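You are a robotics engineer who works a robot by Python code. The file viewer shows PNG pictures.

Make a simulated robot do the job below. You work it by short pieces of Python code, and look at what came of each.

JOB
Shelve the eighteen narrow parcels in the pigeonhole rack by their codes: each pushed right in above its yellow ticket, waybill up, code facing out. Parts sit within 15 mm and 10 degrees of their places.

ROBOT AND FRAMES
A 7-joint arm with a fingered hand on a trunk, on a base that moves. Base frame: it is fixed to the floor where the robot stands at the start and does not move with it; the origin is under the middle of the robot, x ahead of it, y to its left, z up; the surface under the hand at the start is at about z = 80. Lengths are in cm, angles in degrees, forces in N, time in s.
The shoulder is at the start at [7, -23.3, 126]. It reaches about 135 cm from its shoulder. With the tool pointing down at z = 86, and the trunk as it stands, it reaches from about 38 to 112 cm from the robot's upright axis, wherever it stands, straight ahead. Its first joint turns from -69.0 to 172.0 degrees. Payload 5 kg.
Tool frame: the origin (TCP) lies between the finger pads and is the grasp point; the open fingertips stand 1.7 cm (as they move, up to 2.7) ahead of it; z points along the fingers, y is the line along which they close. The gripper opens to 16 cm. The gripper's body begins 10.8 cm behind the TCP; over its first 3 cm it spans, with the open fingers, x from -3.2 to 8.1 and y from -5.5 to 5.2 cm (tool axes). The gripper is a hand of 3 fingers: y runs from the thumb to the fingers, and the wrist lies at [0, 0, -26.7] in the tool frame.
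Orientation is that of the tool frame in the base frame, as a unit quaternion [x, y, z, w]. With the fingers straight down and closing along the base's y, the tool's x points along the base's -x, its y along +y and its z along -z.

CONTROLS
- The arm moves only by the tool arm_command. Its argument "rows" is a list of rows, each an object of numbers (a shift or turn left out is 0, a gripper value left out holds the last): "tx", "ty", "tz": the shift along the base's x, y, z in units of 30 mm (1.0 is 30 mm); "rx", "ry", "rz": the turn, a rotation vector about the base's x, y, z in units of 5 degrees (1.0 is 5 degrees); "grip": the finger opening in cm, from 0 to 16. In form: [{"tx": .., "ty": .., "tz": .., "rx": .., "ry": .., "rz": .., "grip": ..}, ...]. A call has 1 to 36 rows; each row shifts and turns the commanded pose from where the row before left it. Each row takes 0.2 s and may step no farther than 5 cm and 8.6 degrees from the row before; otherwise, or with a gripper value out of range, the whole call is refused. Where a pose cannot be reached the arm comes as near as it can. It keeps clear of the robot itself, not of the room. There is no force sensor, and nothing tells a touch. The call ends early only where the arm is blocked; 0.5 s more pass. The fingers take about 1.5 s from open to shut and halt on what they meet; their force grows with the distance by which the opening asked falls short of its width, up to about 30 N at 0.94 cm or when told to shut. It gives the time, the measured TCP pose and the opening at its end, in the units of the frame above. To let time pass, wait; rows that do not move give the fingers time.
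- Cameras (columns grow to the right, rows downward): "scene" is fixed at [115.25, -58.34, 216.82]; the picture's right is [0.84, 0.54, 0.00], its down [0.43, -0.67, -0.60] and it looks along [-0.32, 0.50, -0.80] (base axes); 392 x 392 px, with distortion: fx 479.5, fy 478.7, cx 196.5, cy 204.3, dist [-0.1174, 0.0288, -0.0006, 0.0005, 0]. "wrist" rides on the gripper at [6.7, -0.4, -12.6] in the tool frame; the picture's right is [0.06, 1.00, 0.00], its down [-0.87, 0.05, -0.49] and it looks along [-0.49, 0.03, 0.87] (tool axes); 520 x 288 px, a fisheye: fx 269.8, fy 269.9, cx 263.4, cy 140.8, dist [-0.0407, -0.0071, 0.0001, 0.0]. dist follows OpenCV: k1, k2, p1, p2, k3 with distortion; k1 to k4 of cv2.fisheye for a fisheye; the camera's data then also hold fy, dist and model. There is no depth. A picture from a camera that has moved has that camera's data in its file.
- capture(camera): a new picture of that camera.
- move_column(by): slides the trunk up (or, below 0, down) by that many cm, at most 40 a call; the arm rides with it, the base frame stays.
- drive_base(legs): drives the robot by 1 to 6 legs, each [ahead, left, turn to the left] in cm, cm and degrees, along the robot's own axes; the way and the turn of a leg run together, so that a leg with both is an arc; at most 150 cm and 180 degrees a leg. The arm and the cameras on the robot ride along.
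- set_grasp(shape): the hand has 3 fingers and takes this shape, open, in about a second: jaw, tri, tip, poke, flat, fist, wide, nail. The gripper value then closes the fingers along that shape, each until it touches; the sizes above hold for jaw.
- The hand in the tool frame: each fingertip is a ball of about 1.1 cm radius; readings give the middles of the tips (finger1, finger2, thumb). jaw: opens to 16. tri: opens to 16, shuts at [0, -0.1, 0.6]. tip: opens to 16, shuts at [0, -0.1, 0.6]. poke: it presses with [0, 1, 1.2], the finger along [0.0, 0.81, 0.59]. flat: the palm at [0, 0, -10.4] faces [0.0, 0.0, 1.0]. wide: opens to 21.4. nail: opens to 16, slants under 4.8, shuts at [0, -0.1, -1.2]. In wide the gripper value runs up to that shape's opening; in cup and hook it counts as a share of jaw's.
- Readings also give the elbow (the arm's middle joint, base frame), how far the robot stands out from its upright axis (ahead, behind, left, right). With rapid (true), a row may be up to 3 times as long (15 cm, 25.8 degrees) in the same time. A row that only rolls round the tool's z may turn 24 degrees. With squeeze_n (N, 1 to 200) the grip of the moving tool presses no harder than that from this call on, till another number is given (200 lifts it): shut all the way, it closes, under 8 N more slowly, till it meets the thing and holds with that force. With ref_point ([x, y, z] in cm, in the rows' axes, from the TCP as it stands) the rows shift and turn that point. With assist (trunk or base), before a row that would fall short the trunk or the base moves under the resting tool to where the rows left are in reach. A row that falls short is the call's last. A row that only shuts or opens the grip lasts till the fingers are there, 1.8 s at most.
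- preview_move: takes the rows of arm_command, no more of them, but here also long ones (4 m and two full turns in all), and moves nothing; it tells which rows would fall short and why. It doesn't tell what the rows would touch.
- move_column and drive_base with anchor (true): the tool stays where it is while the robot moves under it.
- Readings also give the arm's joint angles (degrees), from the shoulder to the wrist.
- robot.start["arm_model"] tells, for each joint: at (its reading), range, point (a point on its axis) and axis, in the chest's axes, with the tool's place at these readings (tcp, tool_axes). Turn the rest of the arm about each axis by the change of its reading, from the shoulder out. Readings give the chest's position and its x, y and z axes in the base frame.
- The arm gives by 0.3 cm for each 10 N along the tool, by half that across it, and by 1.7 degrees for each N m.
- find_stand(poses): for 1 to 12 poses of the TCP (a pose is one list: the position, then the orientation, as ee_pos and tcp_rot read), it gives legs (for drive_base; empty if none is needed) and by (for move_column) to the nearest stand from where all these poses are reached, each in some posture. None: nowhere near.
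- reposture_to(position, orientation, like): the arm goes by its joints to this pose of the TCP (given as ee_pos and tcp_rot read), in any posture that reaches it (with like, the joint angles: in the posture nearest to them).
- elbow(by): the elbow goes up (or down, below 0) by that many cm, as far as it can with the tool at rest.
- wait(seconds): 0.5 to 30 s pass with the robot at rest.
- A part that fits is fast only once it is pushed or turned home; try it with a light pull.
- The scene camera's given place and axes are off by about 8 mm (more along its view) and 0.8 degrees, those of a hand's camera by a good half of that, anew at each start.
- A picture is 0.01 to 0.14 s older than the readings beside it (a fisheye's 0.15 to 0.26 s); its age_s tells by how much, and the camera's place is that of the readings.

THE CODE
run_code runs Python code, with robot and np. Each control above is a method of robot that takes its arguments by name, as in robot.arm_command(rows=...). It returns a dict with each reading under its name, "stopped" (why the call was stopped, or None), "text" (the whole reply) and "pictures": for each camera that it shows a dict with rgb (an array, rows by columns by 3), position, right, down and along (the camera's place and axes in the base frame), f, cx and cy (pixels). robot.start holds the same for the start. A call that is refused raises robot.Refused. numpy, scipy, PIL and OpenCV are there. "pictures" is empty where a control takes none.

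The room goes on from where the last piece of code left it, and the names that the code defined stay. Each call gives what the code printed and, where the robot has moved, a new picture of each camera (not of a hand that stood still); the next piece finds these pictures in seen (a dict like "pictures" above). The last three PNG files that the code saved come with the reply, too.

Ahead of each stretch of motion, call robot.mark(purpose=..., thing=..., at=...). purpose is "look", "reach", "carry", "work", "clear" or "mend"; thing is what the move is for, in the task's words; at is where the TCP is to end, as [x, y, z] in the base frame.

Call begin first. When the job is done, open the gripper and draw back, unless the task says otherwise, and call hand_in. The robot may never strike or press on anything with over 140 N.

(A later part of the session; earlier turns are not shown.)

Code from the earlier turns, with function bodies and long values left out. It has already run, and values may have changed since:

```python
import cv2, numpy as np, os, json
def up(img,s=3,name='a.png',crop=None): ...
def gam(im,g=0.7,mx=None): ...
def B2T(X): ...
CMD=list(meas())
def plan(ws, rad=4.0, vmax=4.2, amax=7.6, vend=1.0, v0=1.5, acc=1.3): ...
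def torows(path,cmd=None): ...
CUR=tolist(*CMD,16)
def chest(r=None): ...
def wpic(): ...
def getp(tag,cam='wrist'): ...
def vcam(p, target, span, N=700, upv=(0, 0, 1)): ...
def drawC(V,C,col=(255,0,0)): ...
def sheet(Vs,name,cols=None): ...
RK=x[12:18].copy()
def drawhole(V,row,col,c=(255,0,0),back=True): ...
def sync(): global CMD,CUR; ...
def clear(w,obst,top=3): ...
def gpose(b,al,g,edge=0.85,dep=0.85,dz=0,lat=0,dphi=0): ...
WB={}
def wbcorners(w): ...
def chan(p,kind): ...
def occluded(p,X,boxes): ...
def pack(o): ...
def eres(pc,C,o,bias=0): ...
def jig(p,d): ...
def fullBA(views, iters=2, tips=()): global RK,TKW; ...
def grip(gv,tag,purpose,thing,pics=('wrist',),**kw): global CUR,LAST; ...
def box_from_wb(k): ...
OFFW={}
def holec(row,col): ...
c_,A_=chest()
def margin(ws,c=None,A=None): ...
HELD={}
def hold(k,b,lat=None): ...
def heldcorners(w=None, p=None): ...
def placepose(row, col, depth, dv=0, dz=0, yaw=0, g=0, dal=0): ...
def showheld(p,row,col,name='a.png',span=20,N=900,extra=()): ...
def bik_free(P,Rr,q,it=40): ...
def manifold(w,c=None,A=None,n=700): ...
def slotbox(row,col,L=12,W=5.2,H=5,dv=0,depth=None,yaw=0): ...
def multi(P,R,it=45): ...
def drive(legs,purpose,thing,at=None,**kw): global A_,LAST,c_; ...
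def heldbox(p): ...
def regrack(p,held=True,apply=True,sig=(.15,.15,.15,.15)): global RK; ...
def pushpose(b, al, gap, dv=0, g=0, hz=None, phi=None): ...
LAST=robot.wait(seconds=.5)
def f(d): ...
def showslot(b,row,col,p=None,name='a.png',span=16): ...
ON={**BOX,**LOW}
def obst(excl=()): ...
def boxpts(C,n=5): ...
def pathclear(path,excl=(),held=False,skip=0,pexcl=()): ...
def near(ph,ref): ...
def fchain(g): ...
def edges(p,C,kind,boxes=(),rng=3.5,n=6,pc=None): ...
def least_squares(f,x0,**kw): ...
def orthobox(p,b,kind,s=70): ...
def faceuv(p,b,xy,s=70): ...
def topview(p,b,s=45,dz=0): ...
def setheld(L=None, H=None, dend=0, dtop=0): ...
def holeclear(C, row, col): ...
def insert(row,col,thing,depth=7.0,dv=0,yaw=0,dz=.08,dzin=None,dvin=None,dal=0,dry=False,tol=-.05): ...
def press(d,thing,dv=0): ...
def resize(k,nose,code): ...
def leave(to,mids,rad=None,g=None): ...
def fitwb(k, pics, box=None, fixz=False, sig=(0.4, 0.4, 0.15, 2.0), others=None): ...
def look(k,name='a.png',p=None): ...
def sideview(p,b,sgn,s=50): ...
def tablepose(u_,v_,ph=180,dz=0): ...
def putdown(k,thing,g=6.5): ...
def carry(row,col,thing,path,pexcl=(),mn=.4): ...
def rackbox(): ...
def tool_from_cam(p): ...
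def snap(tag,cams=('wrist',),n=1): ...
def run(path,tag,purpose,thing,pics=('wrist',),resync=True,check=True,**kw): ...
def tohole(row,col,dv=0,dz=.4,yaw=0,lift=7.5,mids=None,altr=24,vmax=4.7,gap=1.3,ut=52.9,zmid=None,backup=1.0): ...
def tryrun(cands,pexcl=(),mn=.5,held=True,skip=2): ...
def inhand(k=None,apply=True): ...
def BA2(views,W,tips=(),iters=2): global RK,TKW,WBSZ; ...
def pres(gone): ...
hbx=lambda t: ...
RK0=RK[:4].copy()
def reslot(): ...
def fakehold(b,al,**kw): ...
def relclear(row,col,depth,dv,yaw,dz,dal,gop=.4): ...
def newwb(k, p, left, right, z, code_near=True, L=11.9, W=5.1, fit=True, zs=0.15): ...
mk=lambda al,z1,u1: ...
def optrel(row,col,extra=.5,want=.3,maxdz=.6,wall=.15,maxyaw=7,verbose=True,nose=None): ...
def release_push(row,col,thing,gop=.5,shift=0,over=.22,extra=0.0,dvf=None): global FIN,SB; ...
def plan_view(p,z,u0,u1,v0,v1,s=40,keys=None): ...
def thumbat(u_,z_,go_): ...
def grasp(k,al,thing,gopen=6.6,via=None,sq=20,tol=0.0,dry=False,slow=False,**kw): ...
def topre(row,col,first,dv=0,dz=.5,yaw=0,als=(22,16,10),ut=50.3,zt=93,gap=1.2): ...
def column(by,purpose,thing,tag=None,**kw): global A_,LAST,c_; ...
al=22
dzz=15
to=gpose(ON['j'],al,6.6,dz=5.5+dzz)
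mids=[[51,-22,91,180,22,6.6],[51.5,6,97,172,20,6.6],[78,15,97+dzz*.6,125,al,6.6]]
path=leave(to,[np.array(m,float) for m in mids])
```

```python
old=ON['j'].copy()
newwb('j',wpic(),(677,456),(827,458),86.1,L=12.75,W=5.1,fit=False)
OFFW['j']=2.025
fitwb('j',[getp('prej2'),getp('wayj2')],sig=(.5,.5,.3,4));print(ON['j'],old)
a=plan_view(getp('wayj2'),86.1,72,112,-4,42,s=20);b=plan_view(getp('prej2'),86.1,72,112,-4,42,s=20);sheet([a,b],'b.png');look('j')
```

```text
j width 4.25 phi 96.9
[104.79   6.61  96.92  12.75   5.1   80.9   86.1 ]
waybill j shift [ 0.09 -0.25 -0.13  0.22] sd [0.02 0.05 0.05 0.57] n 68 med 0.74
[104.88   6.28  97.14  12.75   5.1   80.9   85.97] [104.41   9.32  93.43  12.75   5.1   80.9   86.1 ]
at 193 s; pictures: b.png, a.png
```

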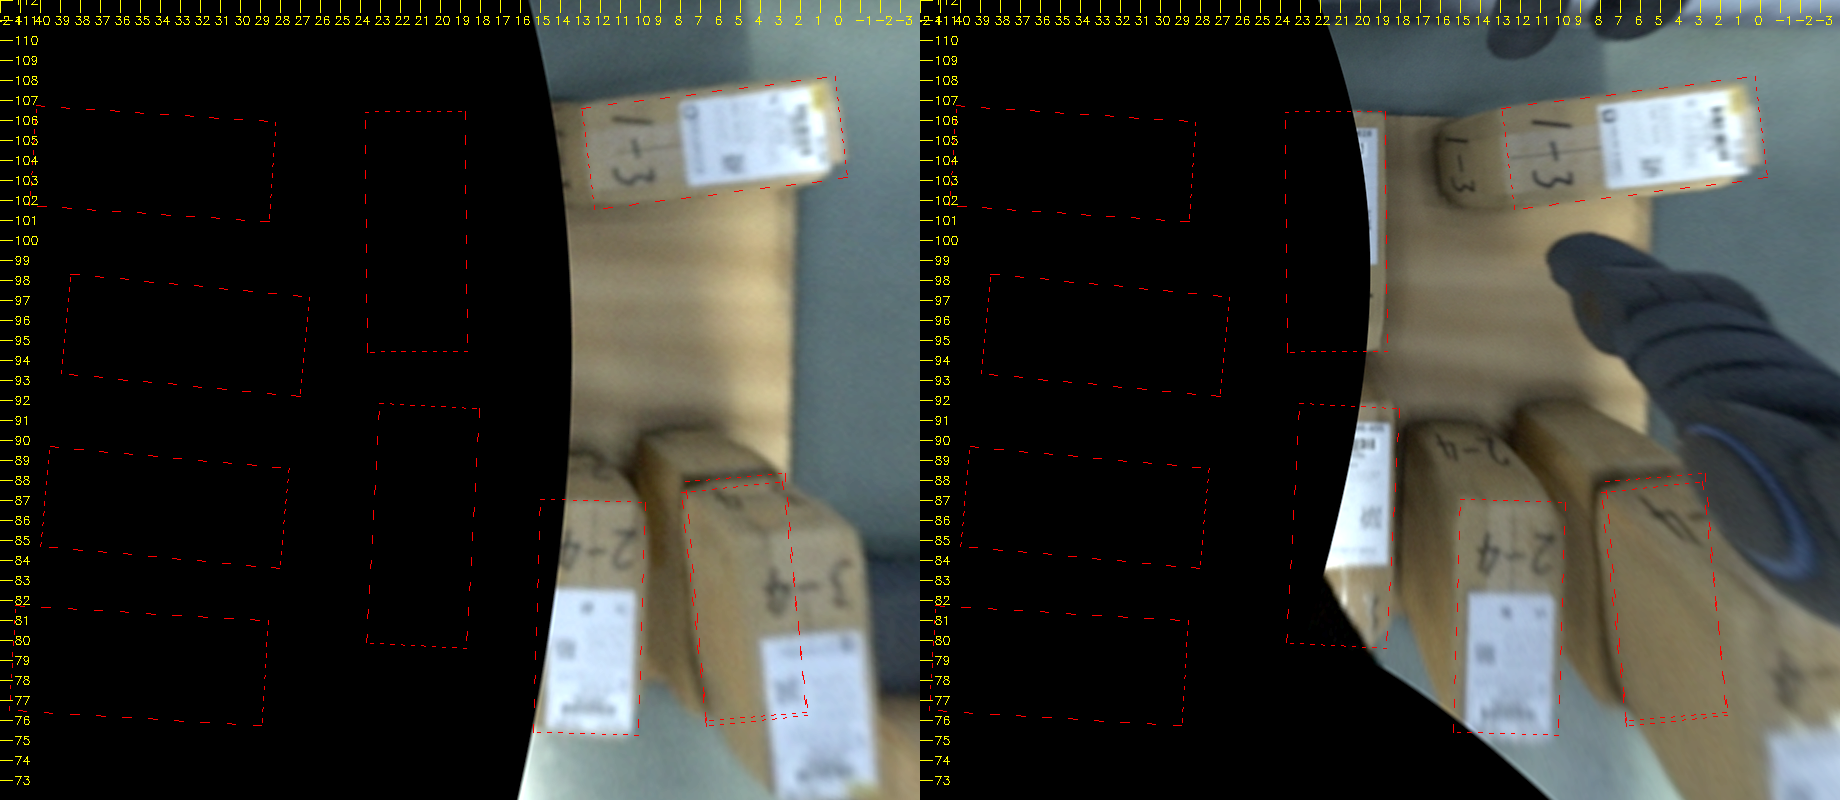

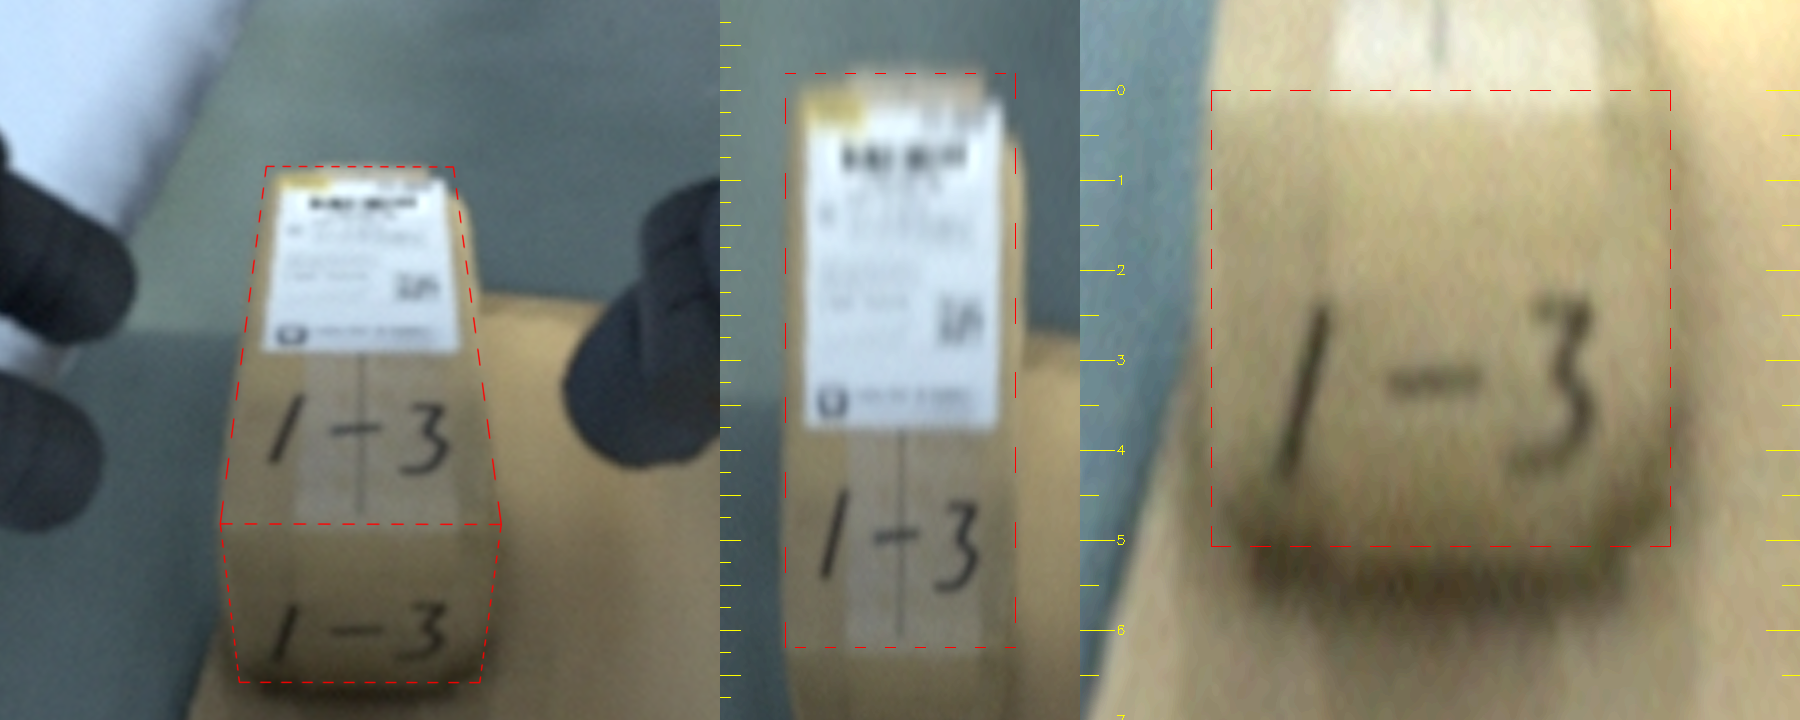

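```python
ON['j'][4]=5.25
b=ON['j'];g=gpose(b,22,6.8);v1=g.copy();v1[2]+=3.2
grasp('j',22,'parcel 1-3',gopen=6.8,via=[v1])
p=wpic();hb=heldbox(p);V=vcam(p,heldcorners(p=p).mean(0),20,720);drawC(V,heldcorners(p=p));sheet([V['rgb']],'a.png')
```

```text
clearance [('j', (0.77, 'thumb')), ('wall', (2.24, 'front'))]
hj t 195.8 meas [104.3   10.51  85.    97.04  22.24   4.86] err [-0.03 -0.1  -0.11 -0.1   0.24  4.86] q [  87.   23. -130.   34.  -76.   14.  126.] stopped None
   settled err [-0.18 -0.16  0.04 -0.12  0.25]
[[1.52, 3.55, 0.6], [-1.48, 3.51, 0.55], [0.06, -3.53, 0.44]]
{'k': 'j', 'al': np.float64(22.249373813144143), 'ax': np.float64(4.224701471461629), 'lat': 0.0, 'dz': np.float64(-4.2502298580836), 'L': np.float64(12.75), 'W': 4.91, 'H': np.float64(5.065053711946106), 'pitch': 0.0, 'dphi': 0.0} lat before -0.20769002866370526
at 196 s; pictures: scene, wrist, a.png
```

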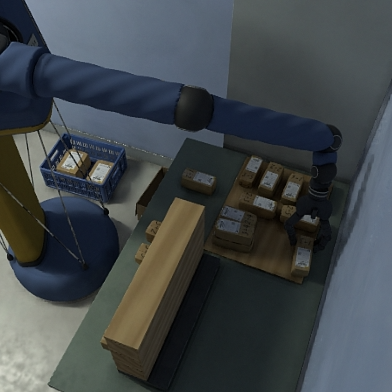

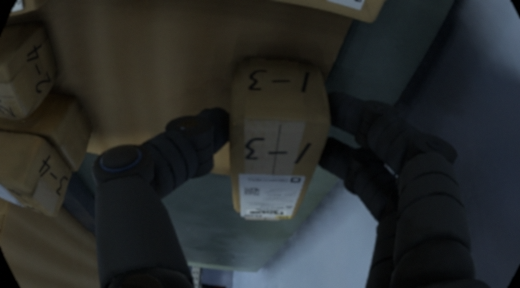

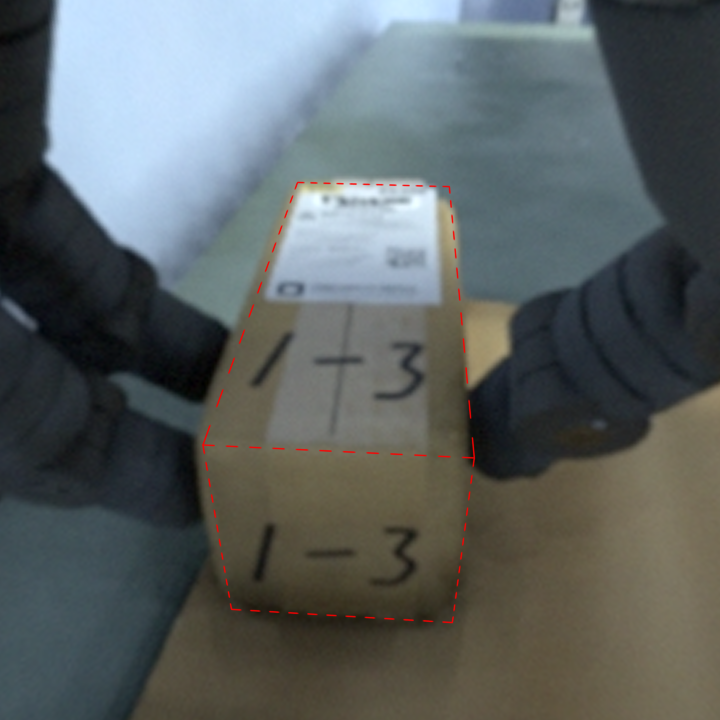

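```python
column(15,'carry','parcel 1-3')
first=[[88,14,101,125,20],[70,14,99,160,20]]
cands=topre(1,3,first,dv=.1,dz=.45)
path=tryrun(cands,pexcl=())
print(path)
```

```text
t 199.3 None [-9.38, 14.04, 154.05] [  87.   23. -131.   34.  -76.   14.  126.]
[104.35  10.37  99.92  97.04  22.24   0.  ]
clearance [('2-1', (0.48, 'parcel')), ('1-1', (0.59, 'parcel')), ('rack', (1.2, 'parcel')), ('1-4', (2.76, 'parcel')), ('H', (2.93, 'parcel'))]
clearance [('1-1', (0.75, 'parcel')), ('2-1', (1.14, 'parcel')), ('rack', (1.2, 'parcel')), ('H', (2.76, 'parcel')), ('1-4', (2.76, 'parcel'))]
22 every row is in reach
fingertips at the last pose, as now bent (base frame): [[54.9, -7.7, 88.7], [57.6, -7.1, 89.8], [57.7, -14.3, 89.3]]
[[102.93  10.69 100.01  99.46  22.04   0.  ]
 [100.29  11.27 100.19 103.98  21.68   0.  ]
 [ 96.42  12.13 100.44 110.6   21.15   0.  ]
 [ 91.98  13.12 100.74 118.19  20.55   0.  ]
 [ 87.55  13.86 100.84 126.01  20.08   0.  ]
 [ 83.39  14.   100.49 133.96  20.     0.  ]
 [ 79.31  14.   100.03 141.9   20.     0.  ]
 [ 75.19  13.97  99.56 149.84  19.99   0.  ]
 [ 70.78  13.54  98.83 157.46  19.74   0.  ]
 [ 66.46  12.57  97.81 163.67  19.18   0.  ]
 [ 62.32  11.15  96.56 168.54  18.37   0.  ]
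 [ 58.22   9.64  95.26 173.09  17.51   0.  ]
 [ 54.36   7.65  93.98 177.32  16.78   0.  ]
 [ 51.69   4.2   92.89 180.03  16.63   0.  ]
 [ 50.75  -0.18  92.21 180.65  17.1    0.  ]
 [ 50.52  -4.7   91.71 180.42  17.8    0.  ]
 [ 50.31  -9.22  91.21 180.22  18.51   0.  ]
 [ 50.16 -13.74  90.7  180.12  19.33   0.  ]
 [ 50.1  -18.26  90.17 180.19  20.33   0.  ]
 [ 50.59 -21.61  89.77 180.32  21.28   0.  ]
 [ 52.66 -22.24  89.66 180.33  21.98   0.  ]
 [ 53.62 -22.33  89.63 180.33  22.25   0.  ]]
at 199 s; pictures: scene, wrist
```

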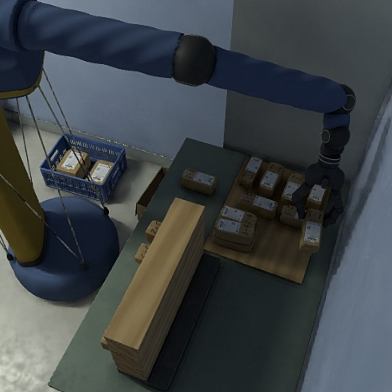

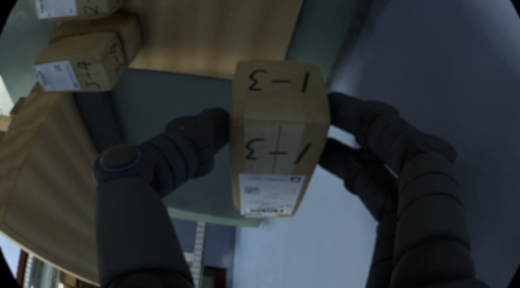

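```python
def topre2(row,col,first,dv=0,dz=.5,yaw=0,als=(22,16,10),ut=50.3,zt=93,gap=1.2,vc=7,du=1):
    pre=placepose(row,col,-gap,dv,dz,yaw);pre[3]=near(pre[3],180);out=[]
    for al in als:
        al=min(al,pre[4]);u1=min(ut,60.2-HELD['ax']-HELD['L']/2)
        ws=[CUR]+[np.r_[f[:4],min(f[4],al+4),0] for f in first]+[[u1+du,vc,zt,181,al,0]]
        if col>=3: ws.append([u1,pre[1]+9,(zt+2*pre[2])/3,180,(al+pre[4])/2,0])
        ws+=[[u1,pre[1]+.3,pre[2]+.1,pre[3],pre[4]-1,0],pre]
        ws[1][4]=first[0][4]
        out.append(plan(ws,rad=[3.5]+[7]*(len(ws)-4)+[2],vmax=4.7,amax=8.2))
    return out
first=[[88,14,101,125,20],[68,15,98,163,20]]
cands=topre2(1,3,first,dv=.1,dz=.45,du=.5,vc=8,als=(20,16,12))
path=tryrun(cands,pexcl=(),mn=1.0)
```

```text
clearance [('rack', (1.2, 'parcel')), ('2-1', (1.31, 'parcel')), ('1-1', (1.44, 'parcel')), ('1-4', (2.76, 'parcel')), ('H', (3.09, 'parcel'))]
22 every row is in reach
fingertips at the last pose, as now bent (base frame): [[54.9, -7.7, 88.7], [57.6, -7.1, 89.8], [57.7, -14.3, 89.4]]
at 199 s; pictures: scene, wrist
```

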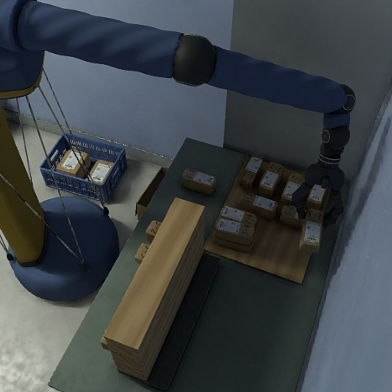

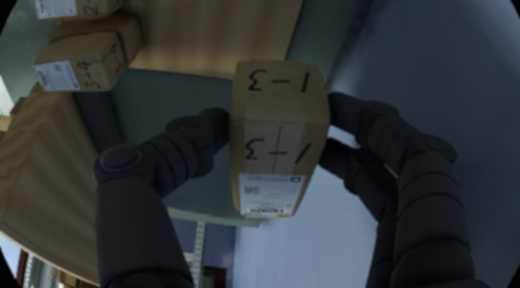

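```python
carry(1,3,'parcel 1-3',path);inhand()
```

```text
22 rows
clearance [('rack', (1.2, 'parcel')), ('2-1', (1.31, 'parcel')), ('1-1', (1.44, 'parcel')), ('1-4', (2.76, 'parcel')), ('H', (3.09, 'parcel'))]
pij t 204.2 meas [ 53.49 -22.24  89.8  180.7   21.8    4.87] err [-0.13  0.09  0.17  0.36 -0.45  4.87] q [  68.   99. -125.  126.  -16.  -40.   29.] stopped None
   settled err [-0.34  0.08  0.16  0.43 -0.45]
[[1.52, 3.55, 0.6], [-1.48, 3.51, 0.55], [0.05, -3.58, 0.53]]
rack shift [-0.06  0.13  0.08  0.04  0.33] sd [0.04 0.02 0.02 0.11] n 5 med 0.2 -> [ 65.38 -25.89  84.01   0.37]
at grip: waybill along/lat/z/yaw [-0.08  0.12  0.3  -0.  ] size [7.33 4.17] edges [8 8 7 8]
since grip: nose-down, yaw, dx,dy,dz [ 1.94 -0.11 -0.01 -0.02 -0.03] edges [8 8 8 8]
in hand: yaw 0.0 lat at TCP 0.07 waybill centre [6.36 0.07 0.87] model top 0.81 model centre 6.25
at 204 s; pictures: scene, wrist, a.png
```

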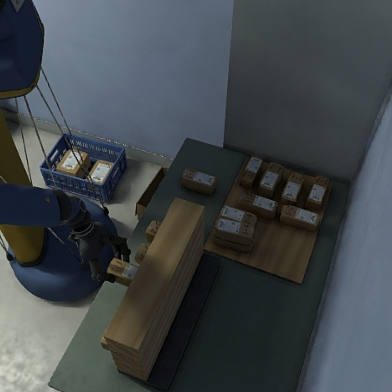

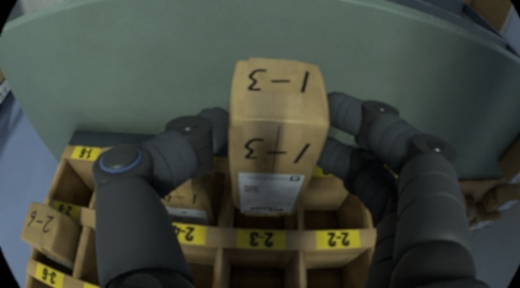

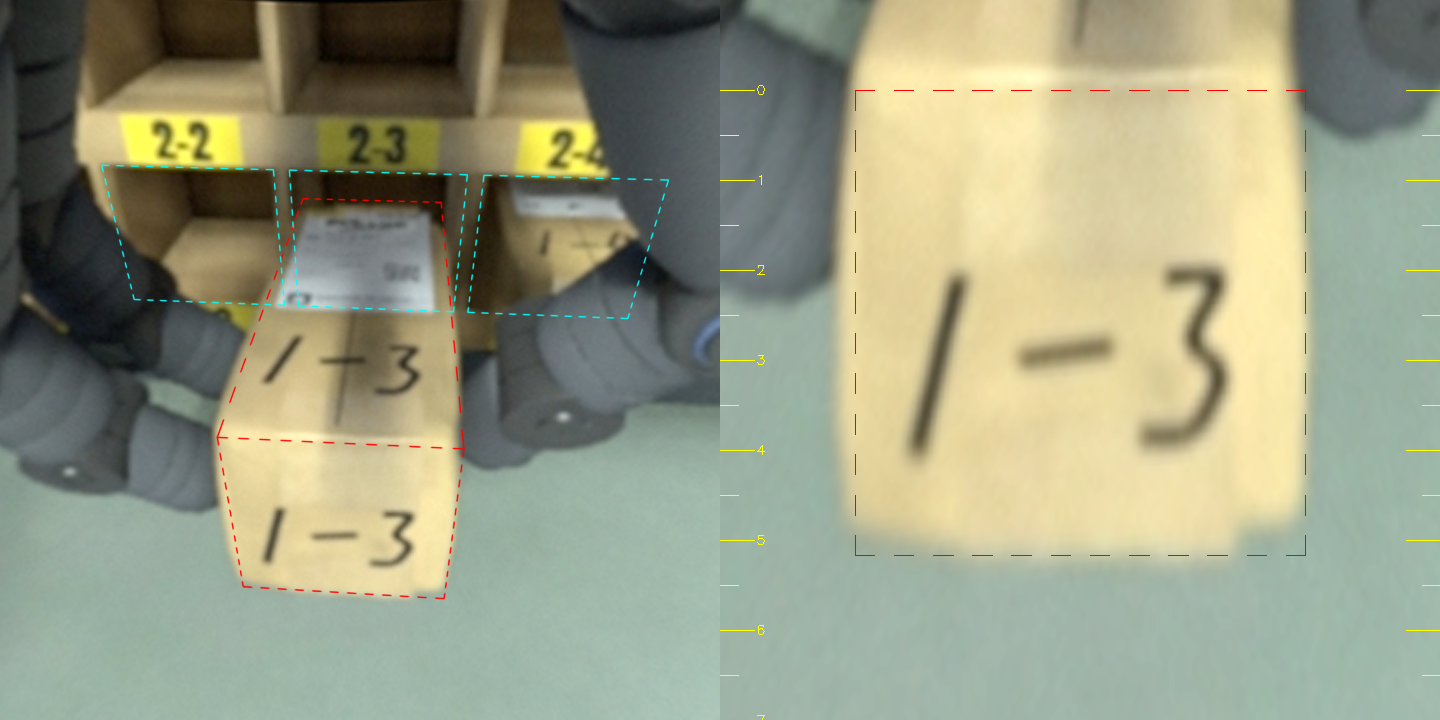

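```python
print(HELD)
HELD['dz']-=.2;HELD['H']=5.2;HELD['W']=5.15
p=wpic();C=heldcorners(p=p);V=vcam(p,C.mean(0),13,900);drawC(V,C);V2=vcam(p,C[[2,3,6,7]].mean(0),9,900);drawC(V2,C);drawhole(V2,1,3,(0,255,255),False);sheet([V['rgb'],V2['rgb']],'a.png')
rackbox();reslot()
o=optrel(1,3,extra=.55,nose=-0.55,wall=.2,want=.35)
p=insert(1,3,'parcel 1-3',dry=True,**o);print(len(p))
```

```text
{'k': 'j', 'al': np.float64(22.249373813144143), 'ax': np.float64(4.300376849127052), 'lat': np.float64(-0.06527982488706677), 'dz': np.float64(-3.9797042614417935), 'L': np.float64(12.75), 'W': 5.010000000000001, 'H': np.float64(5.065053711946106), 'pitch': np.float64(1.9405864666063473), 'dphi': np.float64(0.0027457264459785262)}
1-3 depth 6.92 dv,yaw,dz,dal [ 0.29 -5.44  0.05 -0.02] nose -0.5 clear {'1-4': 0.35, 'rack': 0.67} gaps [0.5  0.42 0.05 0.77]
hole gaps L,R,floor,ceil [0.49 0.42 0.05 0.41]
clearance [('1-4', (0.5, 'thumb')), ('rack', (0.69, 'front')), ('3-2', (1.84, 'front')), ('table', (4.96, 'parcel'))]
open [(0.33, '1-4', 'thumb'), (0.67, 'rack', 'front'), (1.84, '3-2', 'front'), (2.21, '3-3', 'front')]
7
at 204 s; pictures: a.png
```

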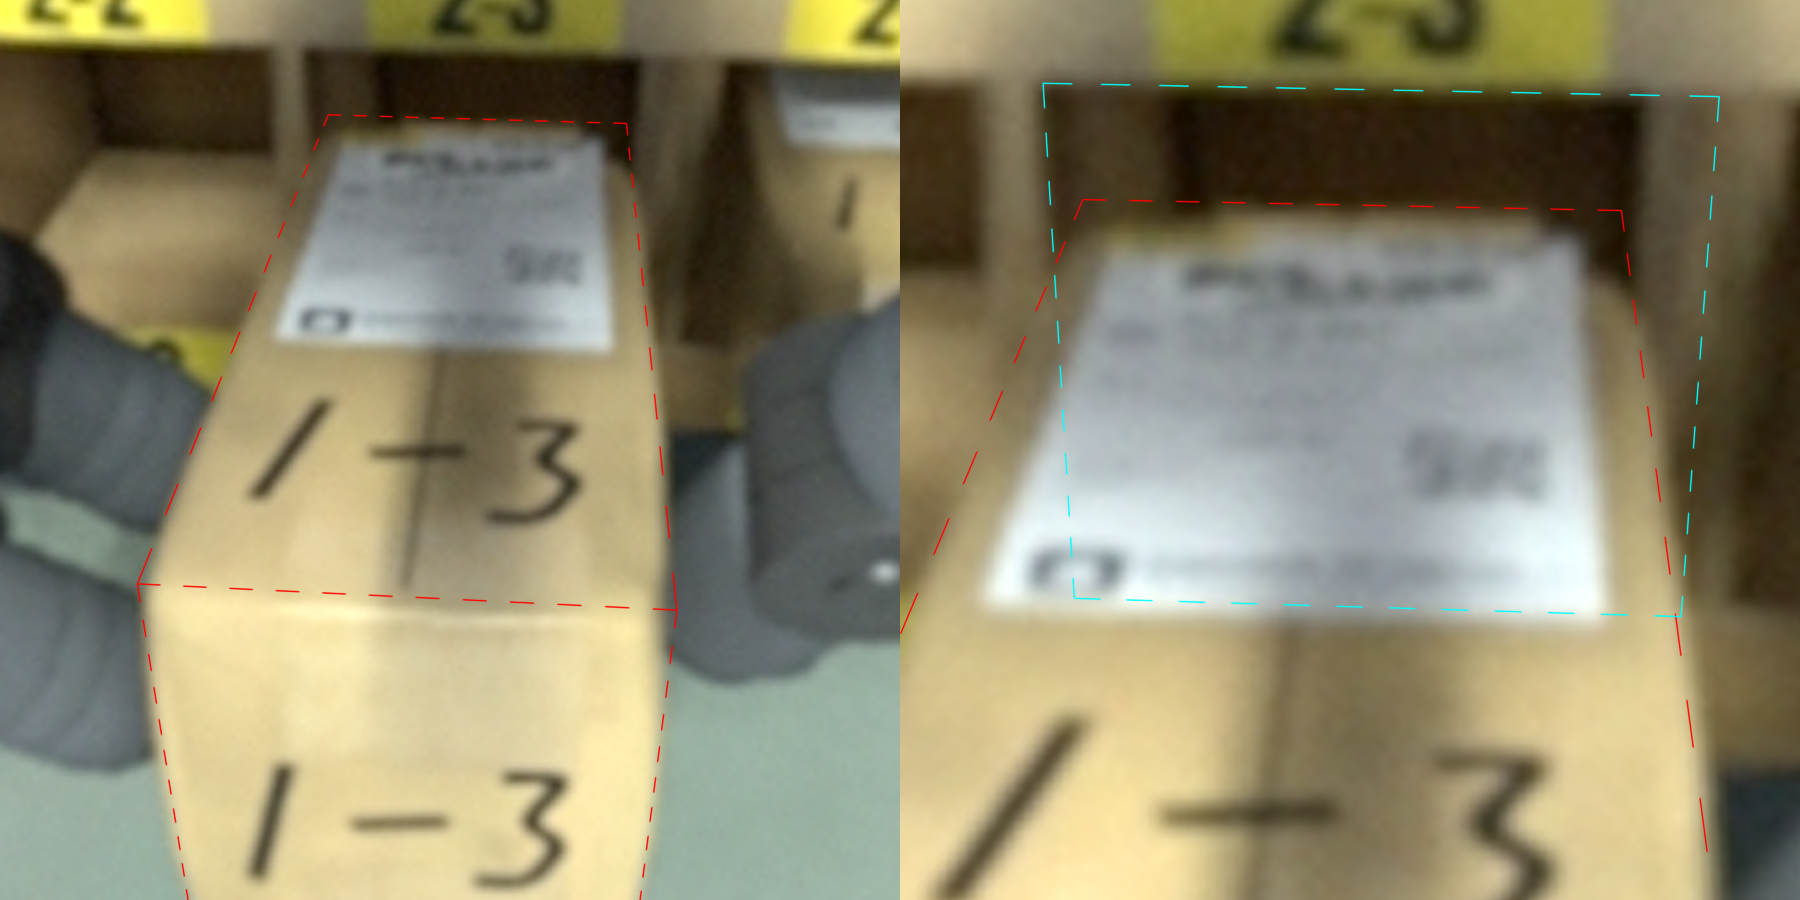

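```python
HELD['H']=5.15;HELD['dz']-=.04
o['dz']=.12
insert(1,3,'parcel 1-3',**o)
def showin(row,col):
    p=wpic();V=vcam(p,heldcorners(p=p)[[0,1,4,5]].mean(0),22,720);drawC(V,heldcorners(p=p));drawhole(V,row,col,(0,255,255),False);sheet([V['rgb']],'a.png')
showin(1,3)
```

```text
hole gaps L,R,floor,ceil [0.49 0.42 0.12 0.43]
clearance [('1-4', (0.55, 'thumb')), ('rack', (0.69, 'front')), ('3-2', (1.79, 'front')), ('table', (5.03, 'parcel'))]
open [(0.38, '1-4', 'thumb'), (0.67, 'rack', 'front'), (1.79, '3-2', 'front'), (2.17, '3-3', 'front')]
inj t 206.0 meas [ 61.71 -21.65  89.37 174.6   24.5    4.87] err [ 0.09  0.03  0.02 -0.32  0.33  4.87] q [  66.   93. -118.  120.  -23.  -40.   41.] stopped None
   settled err [ 0.16 -0.03  0.14 -0.31  0.27]
at 206 s; pictures: scene, wrist, a.png
```

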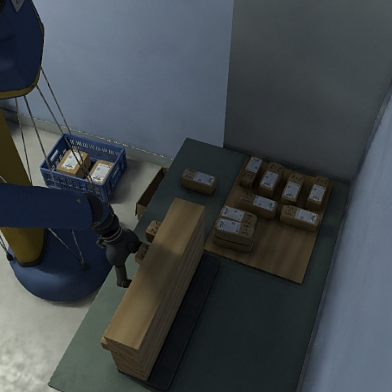

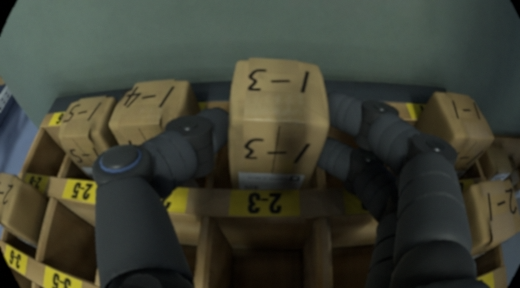

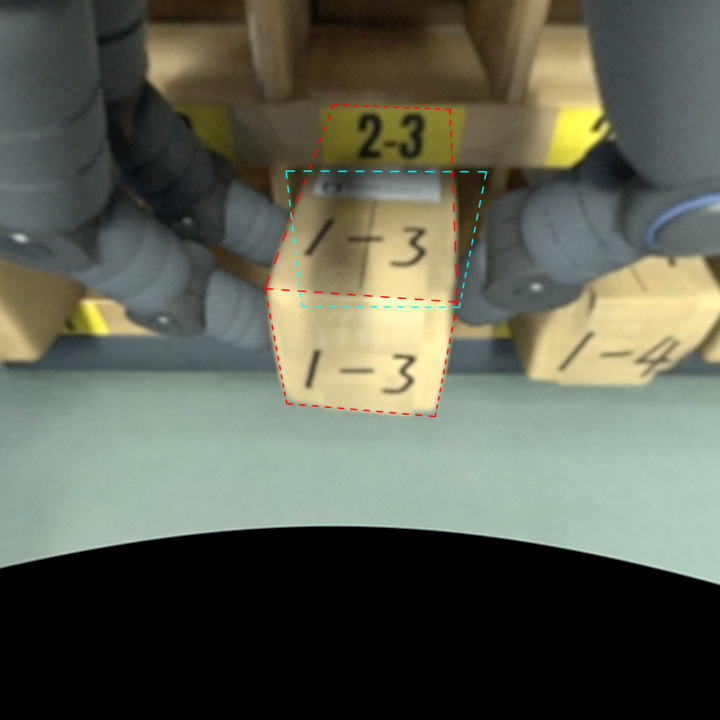

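```python
release_push(1,3,'parcel 1-3')
```

```text
depth 7.06 yaw -5.8 final dv -0.56 back (0.19, 'own', 'front') push (1.11, '1-4', 'thumb')
relj t 208.8 meas [ 56.49 -25.36  87.57 180.09  24.51   5.64] err [ 0.2   0.03  0.05 -0.28  0.34 -0.01] q [  60.   97. -121.  121.   -8.  -37.   26.] stopped None
   settled err [ 0.16  0.06 -0.04 -0.34  0.29]
puj t 210.3 meas [ 58.06 -26.53  87.53 180.41  24.15   5.58] err [-0.48  0.11  0.01  0.04 -0.01 -0.07] q [  61.   98. -120.  119.  -11.  -34.   26.] stopped None
   settled err [-0.1  -0.03  0.    0.07  0.03]
give [-0.26 -0.09  0.04  0.41 -0.25] [[1.53, 3.82, 0.56], [-1.52, 3.9, 0.59], [0.01, -3.92, 0.58]]
at 210 s; pictures: scene, wrist, a.png
```

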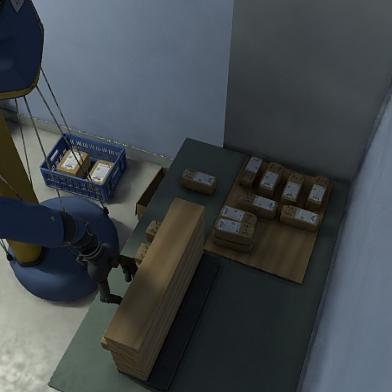

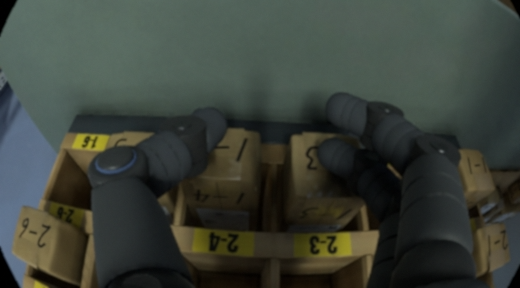

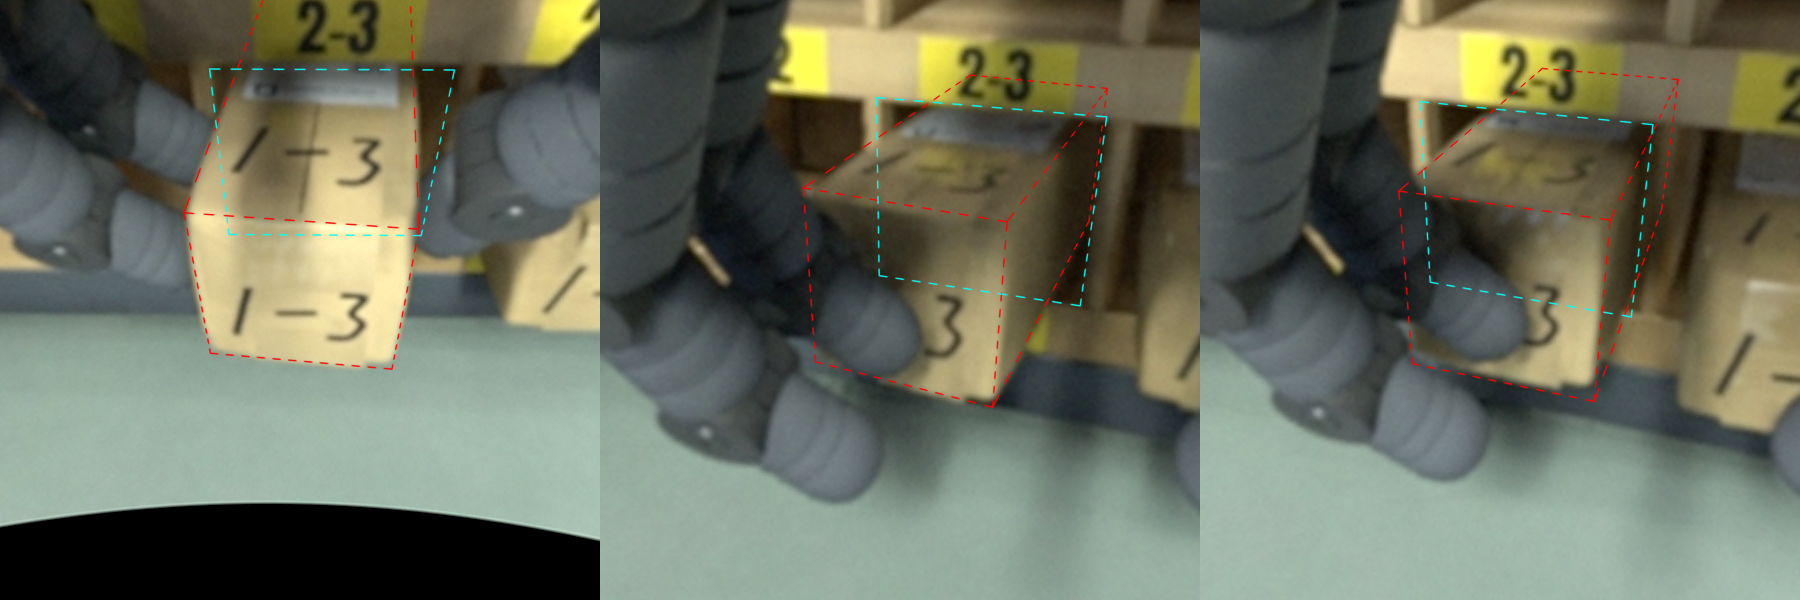

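```python
RK[:4]=RK0;rackbox();reslot()
H0=dict(HELD)
for al in (30,36,42):
  for dep in (.85,.5):
    fakehold(ON['B'],al,dep=dep);print(al,dep,end=' ');optrel(1,2,extra=.45,wall=.15,want=.3)
HELD.clear();HELD.update(H0)
```

```text
30 0.85 1-2 depth 6.25 dv,yaw,dz,dal [0.39 3.56 0.12 0.5 ] nose 0.92 clear {'2-1': -0.62, '1-1': -0.04, '1-3': -0.37} gaps [0.06 1.23 0.12 0.54]
30 0.5 1-2 depth 6.25 dv,yaw,dz,dal [-0.04  7.    0.47  0.49] nose 0.99 clear {'2-1': -0.48, '1-1': 0.79, '1-3': -0.54} gaps [0.13 0.78 0.47 0.2 ]
36 0.85 1-2 depth 6.25 dv,yaw,dz,dal [0.45 3.04 0.46 0.5 ] nose 0.89 clear {'2-1': -0.37, '1-1': 0.06, '1-3': -0.26} gaps [0.06 1.28 0.46 0.2 ]
36 0.5 1-2 depth 6.25 dv,yaw,dz,dal [0.43 3.05 0.25 0.49] nose 0.87 clear {'2-1': -0.42, '1-1': 0.14, '1-3': -0.19} gaps [0.08 1.26 0.25 0.41]
42 0.85 1-2 depth 6.25 dv,yaw,dz,dal [0.54 0.95 0.47 0.5 ] nose 0.67 clear {'2-1': -0.02, '1-1': -0.09, '1-3': -0.07} gaps [0.2  1.37 0.47 0.19]
42 0.5 1-2 depth 6.25 dv,yaw,dz,dal [0.5  0.47 0.2  0.5 ] nose 0.57 clear {'2-1': -0.09, '1-1': -0.03, '1-3': -0.04} gaps [0.29 1.33 0.2  0.47]
at 210 s; pictures: none, as the robot has not moved
```

```python
H0=dict(HELD)
for al in (24,32,40,46):
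  for ex in (0.3,-.4,-1.0):
    fakehold(ON['B'],al,dep=.75,edge=.7);print(al,ex,end=' ');optrel(1,2,extra=ex,wall=.15,want=.3)
HELD.clear();HELD.update(H0)
for al in (32,40,46):
    g=gpose(ON['B'],al,6.6,dep=.75,edge=.7);print(al,g,clear(g,obst(('B',))),margin([g])[0])
```

```text
24 0.3 1-2 depth 6.10 dv,yaw,dz,dal [0.01 6.98 0.49 0.5 ] nose 1.03 clear {'2-1': -0.65, '1-1': 0.66, '1-3': -0.52} gaps [0.1  0.84 0.49 0.17]
24 -0.4 1-2 depth 5.40 dv,yaw,dz,dal [0.4  3.74 0.27 0.5 ] nose 0.95 clear {'2-1': -0.32, '1-1': 0.13, '1-3': -0.15} gaps [0.09 1.24 0.27 0.4 ]
24 -1.0 1-2 depth 4.80 dv,yaw,dz,dal [0.42 3.32 0.43 0.49] nose 0.9 clear {'2-1': 0.11, '1-1': 0.2, '1-3': 0.13} gaps [0.15 1.25 0.43 0.25]
32 0.3 1-2 depth 6.10 dv,yaw,dz,dal [0.42 3.47 0.42 0.49] nose 0.92 clear {'2-1': -0.41, '1-1': 0.14, '1-3': -0.2} gaps [0.05 1.25 0.42 0.25]
32 -0.4 1-2 depth 5.40 dv,yaw,dz,dal [0.45 2.51 0.44 0.49] nose 0.82 clear {'2-1': 0.07, '1-1': 0.1, '1-3': 0.05} gaps [0.15 1.29 0.44 0.23]
32 -1.0 1-2 depth 4.80 dv,yaw,dz,dal [-0.1  -0.45  0.05  0.12] nose -0.17 clear {'2-1': 0.51, '1-1': 0.3, '1-3': 0.3} gaps [0.94 0.7  0.05 0.66]
40 0.3 1-2 depth 6.10 dv,yaw,dz,dal [ 0.37 -0.08  0.36  0.5 ] nose 0.36 clear {'2-1': -0.01, '1-1': -0.01, '1-3': 0.02} gaps [0.46 1.2  0.36 0.31]
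40 -0.4 1-2 depth 5.40 dv,yaw,dz,dal [-0.22 -3.24  0.29  0.26] nose -0.69 clear {'2-1': 0.3, '1-1': 0.29, '1-3': 0.29} gaps [1.06 0.32 0.29 0.4 ]
40 -1.0 1-2 depth 4.80 dv,yaw,dz,dal [-0.    0.    0.05  0.  ] nose -0.0 clear {'1-1': 0.31, '1-3': 0.45} gaps [0.83 0.83 0.05 0.67]
46 0.3 1-2 depth 6.10 dv,yaw,dz,dal [-0.06 -3.86  0.37  0.49] nose -0.63 clear {'2-1': 0.2, '1-1': 0.18, '1-3': 0.19} gaps [0.89 0.37 0.37 0.3 ]
46 -0.4 1-2 depth 5.40 dv,yaw,dz,dal [-0.18 -2.16  0.27  0.33] nose -0.5 clear {'2-1': 0.88, '1-1': 0.29, '1-3': 0.29} gaps [1.02 0.45 0.27 0.42]
46 -1.0 1-2 depth 4.80 dv,yaw,dz,dal [-0.   -0.    0.05  0.  ] nose -0.0 clear {'1-1': 0.41, '1-3': 0.53} gaps [0.84 0.83 0.05 0.67]
32 [ 57.86  24.09  84.36 178.98  32.     6.6 ] [(1.88, 'table', 'rear'), (2.67, 'table', 'thumb'), (3.47, 'table', 'front')] [27.63]
40 [ 57.67  24.09  84.15 178.98  40.     6.6 ] [(1.54, 'table', 'rear'), (2.5, 'table', 'thumb'), (3.47, 'table', 'front')] [26.94]
46 [ 57.52  24.09  83.99 178.98  46.     6.6 ] [(1.31, 'table', 'rear'), (2.38, 'table', 'thumb'), (3.46, 'table', 'front')] [23.6]
at 210 s; pictures: none, as the robot has not moved
```

```python
H0=dict(HELD)
for al in (40,44):
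    fakehold(ON['B'],al,dep=.75,edge=.7);a=placepose(1,2,-1.2,0,.35,0);b=placepose(1,2,5.9,0,.35,-3);print(al,a,b,margin([a,b])[0],margin([np.r_[52,5,92,180,x,0] for x in (20,26,32,38)])[0])
    rows,_=torows(plan([CUR,np.r_[CUR[0]-4,CUR[1:]],a,b]));print(robot.preview_move(rows=rows)['text'][:200])
HELD.clear();HELD.update(H0)
al=44
to=gpose(ON['B'],al,6.6,dep=.75,edge=.7,dz=5.5)
mids=[[52,-18,90,180,22,6.6],[51.5,6,93,180,24,6.6]]
path=leave(to,[np.array(m,float) for m in mids]);print(len(path),pathclear(path[1:]))
g=gpose(ON['B'],al,6.6,dep=.75,edge=.7)
rows,_=torows(np.vstack([path,(to+g)/2,g]));print(robot.preview_move(rows=rows)['text'][:300])
```

```text
40 [ 54.04 -15.11  89.33 180.33  40.     0.  ] [ 61.15 -14.85  89.33 177.33  40.     0.  ] [15.24 19.25] [11.19 10.19  9.32  9.47]
every row is in reach
fingertips at the last pose, as now bent (base frame): [[61.6, 1.6, 87.9], [63.9, 1.9, 89.9], [63.9, -6.0, 89.0]]
44 [ 53.94 -15.11  89.22 180.33  44.     0.  ] [ 61.05 -14.84  89.22 177.33  44.     0.  ] [16.26 19.9 ] [11.19 10.19  9.32  9.47]
every row is in reach
fingertips at the last pose, as now bent (base frame): [[61.6, 1.6, 87.8], [63.7, 1.9, 89.9], [63.8, -6.0, 88.9]]
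clearance [('1-3', (1.61, 'front')), ('B', (1.93, 'rear')), ('1-4', (2.93, 'thumb')), ('table', (5.82, 'rear')), ('1-1', (7.01, 'front'))]
15 1.61
every row is in reach
fingertips at the last pose, as now bent (base frame): [[50.1, 38.9, 82.6], [52.2, 39.3, 84.7], [52.6, 31.4, 83.7]]
at 210 s; pictures: scene, wrist
```

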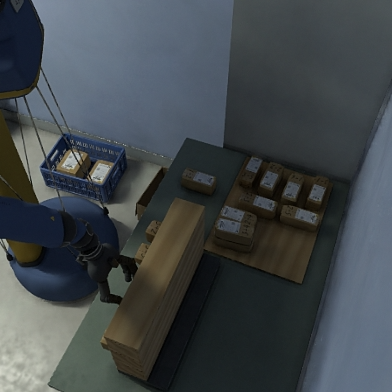

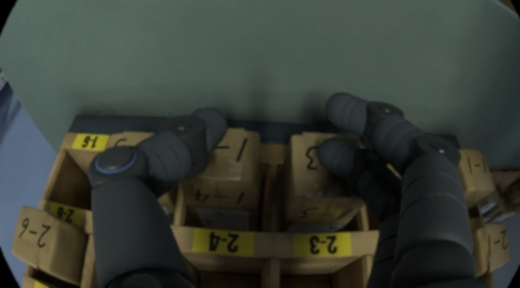

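```python
run(path,'preB2','reach','parcel 1-2')
print(WB['B'],ON['B'],OFFW.get('B'))
fitwb('B',[wpic()],sig=(.5,.5,.15,3));print(ON['B']);look('B')
```

```text
preB2 t 214.6 meas [ 57.72  24.06  89.47 179.01  43.66   6.55] err [ 0.15 -0.03 -0.07  0.03 -0.34 -0.05] q [  85.   11. -147.  118.  -84.  -57.  159.] stopped None
   settled err [ 0.3   0.   -0.03  0.07 -0.34]
[ 64.21  23.97  85.4  178.98   6.97   4.19] [ 62.01  24.01 178.98  11.6    5.03  80.1   85.4 ] 2.2
waybill B shift [-0.05  0.06 -0.05  0.02] sd [0.1  0.01 0.05 0.45] n 35 med 0.17
[ 61.96  24.08 179.    11.6    5.03  80.1   85.35]
at 215 s; pictures: scene, wrist, a.png
```

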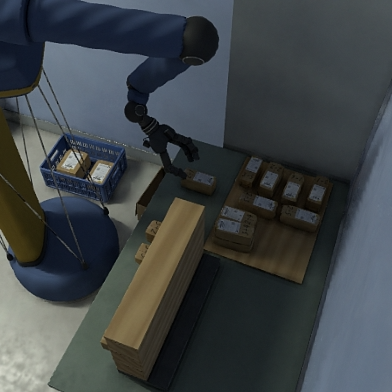

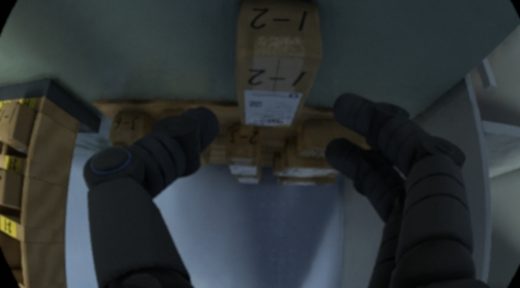

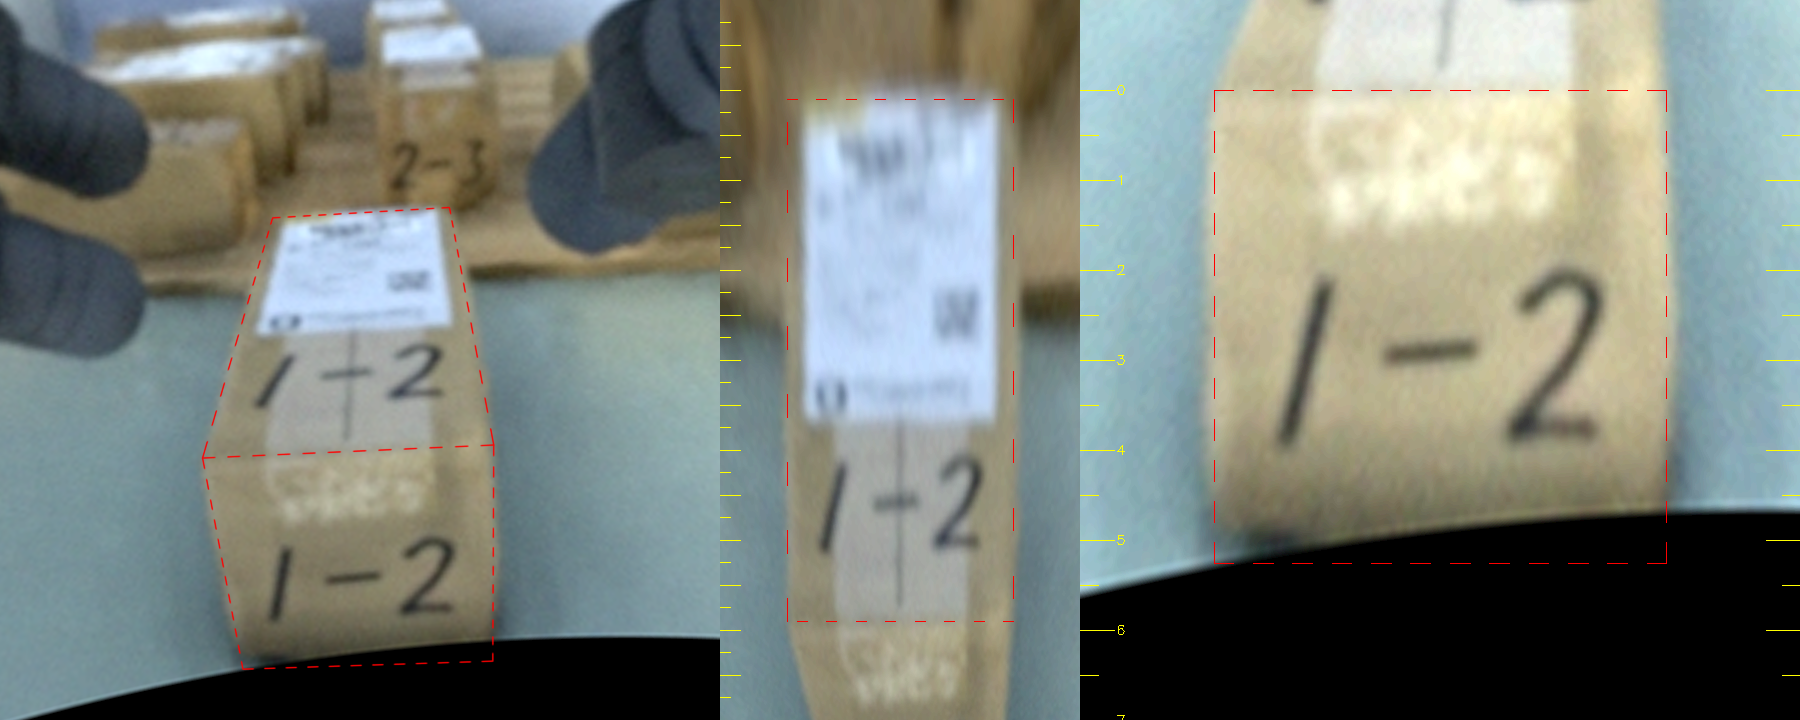

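```python
H0=dict(HELD);C0=CUR.copy()
pg=grasp('B',44,'parcel 1-2',dep=.75,edge=.7,dry=True)
fakehold(ON['B'],44,dep=.75,edge=.7);g=pg[-1].copy();CUR=g.copy();Bb=ON.pop('B')
pre=placepose(1,2,-1.2,0,.35,0)
for alm,zm in ((36,93),(28,95),(22,96)):
    ws=[CUR,[g[0]-.5,g[1]-1,g[2]+5,180,42,0],[51,8,zm,180,alm,0],[50.3,-4,zm-1,180,alm,0],[50.3,pre[1]+.3,pre[2]+.3,180.3,42,0],pre]
    path=plan(ws,rad=[3,7,7,2],vmax=4.5,amax=8);path[:,5]=0
    print(alm,pathclear(path[1:],held=True))
    rows,_=torows(np.vstack([pg,path]));print(len(rows),robot.preview_move(rows=rows)['text'][:250])
CUR=C0;ON['B']=Bb;HELD.clear();HELD.update(H0)
```

```text
clearance [('B', (0.78, 'rear'))]
clearance [('rack', (1.2, 'parcel')), ('1-1', (1.21, 'parcel')), ('2-1', (1.4, 'parcel')), ('table', (1.75, 'parcel')), ('1-3', (2.78, 'parcel'))]
36 1.2
19 would fall short: row 9, 14, 15, 17, 18 (row 9: joint 3, 5 at its end (1 is at the shoulder); short by 1.2 cm and 1.0 degrees; another posture of the arm reaches the last pose; with assist the robot looks for a place from which the rows are in reach)
clearance [('2-1', (1.16, 'parcel')), ('rack', (1.2, 'parcel')), ('1-1', (1.26, 'parcel')), ('table', (1.79, 'parcel')), ('1-3', (2.78, 'parcel'))]
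28 1.16
19 every row is in reach
fingertips at the last pose, as now bent (base frame): [[54.1, 0.2, 87.7], [56.3, 0.6, 89.8], [56.9, -8.2, 88.9]]
clearance [('rack', (1.2, 'parcel')), ('1-1', (1.29, 'parcel')), ('2-1', (1.34, 'parcel')), ('table', (1.8, 'parcel')), ('1-3', (2.78, 'parcel'))]
22 1.2
19 every row is in reach
fingertips at the last pose, as now bent (base frame): [[54.1, 0.2, 87.7], [56.3, 0.7, 89.8], [56.9, -8.2, 88.9]]
at 215 s; pictures: scene, wrist
```

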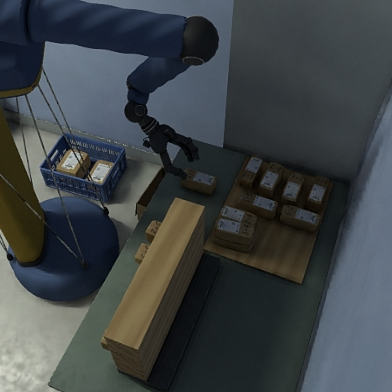

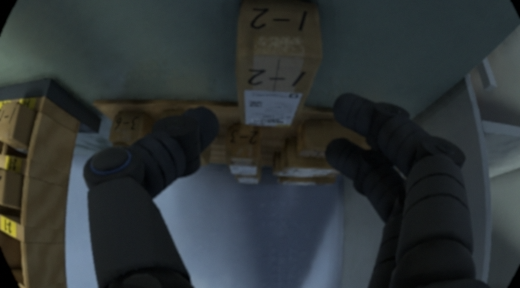

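```python
grasp('B',44,'parcel 1-2',dep=.78,edge=.75)
def showhold():
    p=wpic();C=heldcorners(p=p);V=vcam(p,C.mean(0),18,720);drawC(V,C);hb=heldbox(p);hb[3:5]-=.4;sheet([V['rgb'],orthobox(p,hb,'face',90)],'a.png')
showhold()
```

```text
clearance [('B', (0.78, 'rear'))]
hB t 217.5 meas [ 57.26  23.97  83.98 178.54  44.64   4.91] err [-0.31 -0.19  0.02 -0.46  0.64  4.91] q [  79.   10. -147.  112.  -84.  -60.  159.] stopped None
   settled err [-0.31 -0.12  0.16 -0.39  0.55]
[[1.5, 3.56, 0.55], [-1.44, 3.45, 0.68], [0.01, -3.6, 0.37]]
{'k': 'B', 'al': np.float64(44.55067336446578), 'ax': np.float64(4.68968232649084), 'lat': 0.0, 'dz': np.float64(-4.019647605326142), 'L': np.float64(11.6), 'W': 4.96, 'H': np.float64(5.254107910089587), 'pitch': 0.0, 'dphi': 0.0} lat before -0.15759008393292862
at 218 s; pictures: scene, wrist, a.png
```

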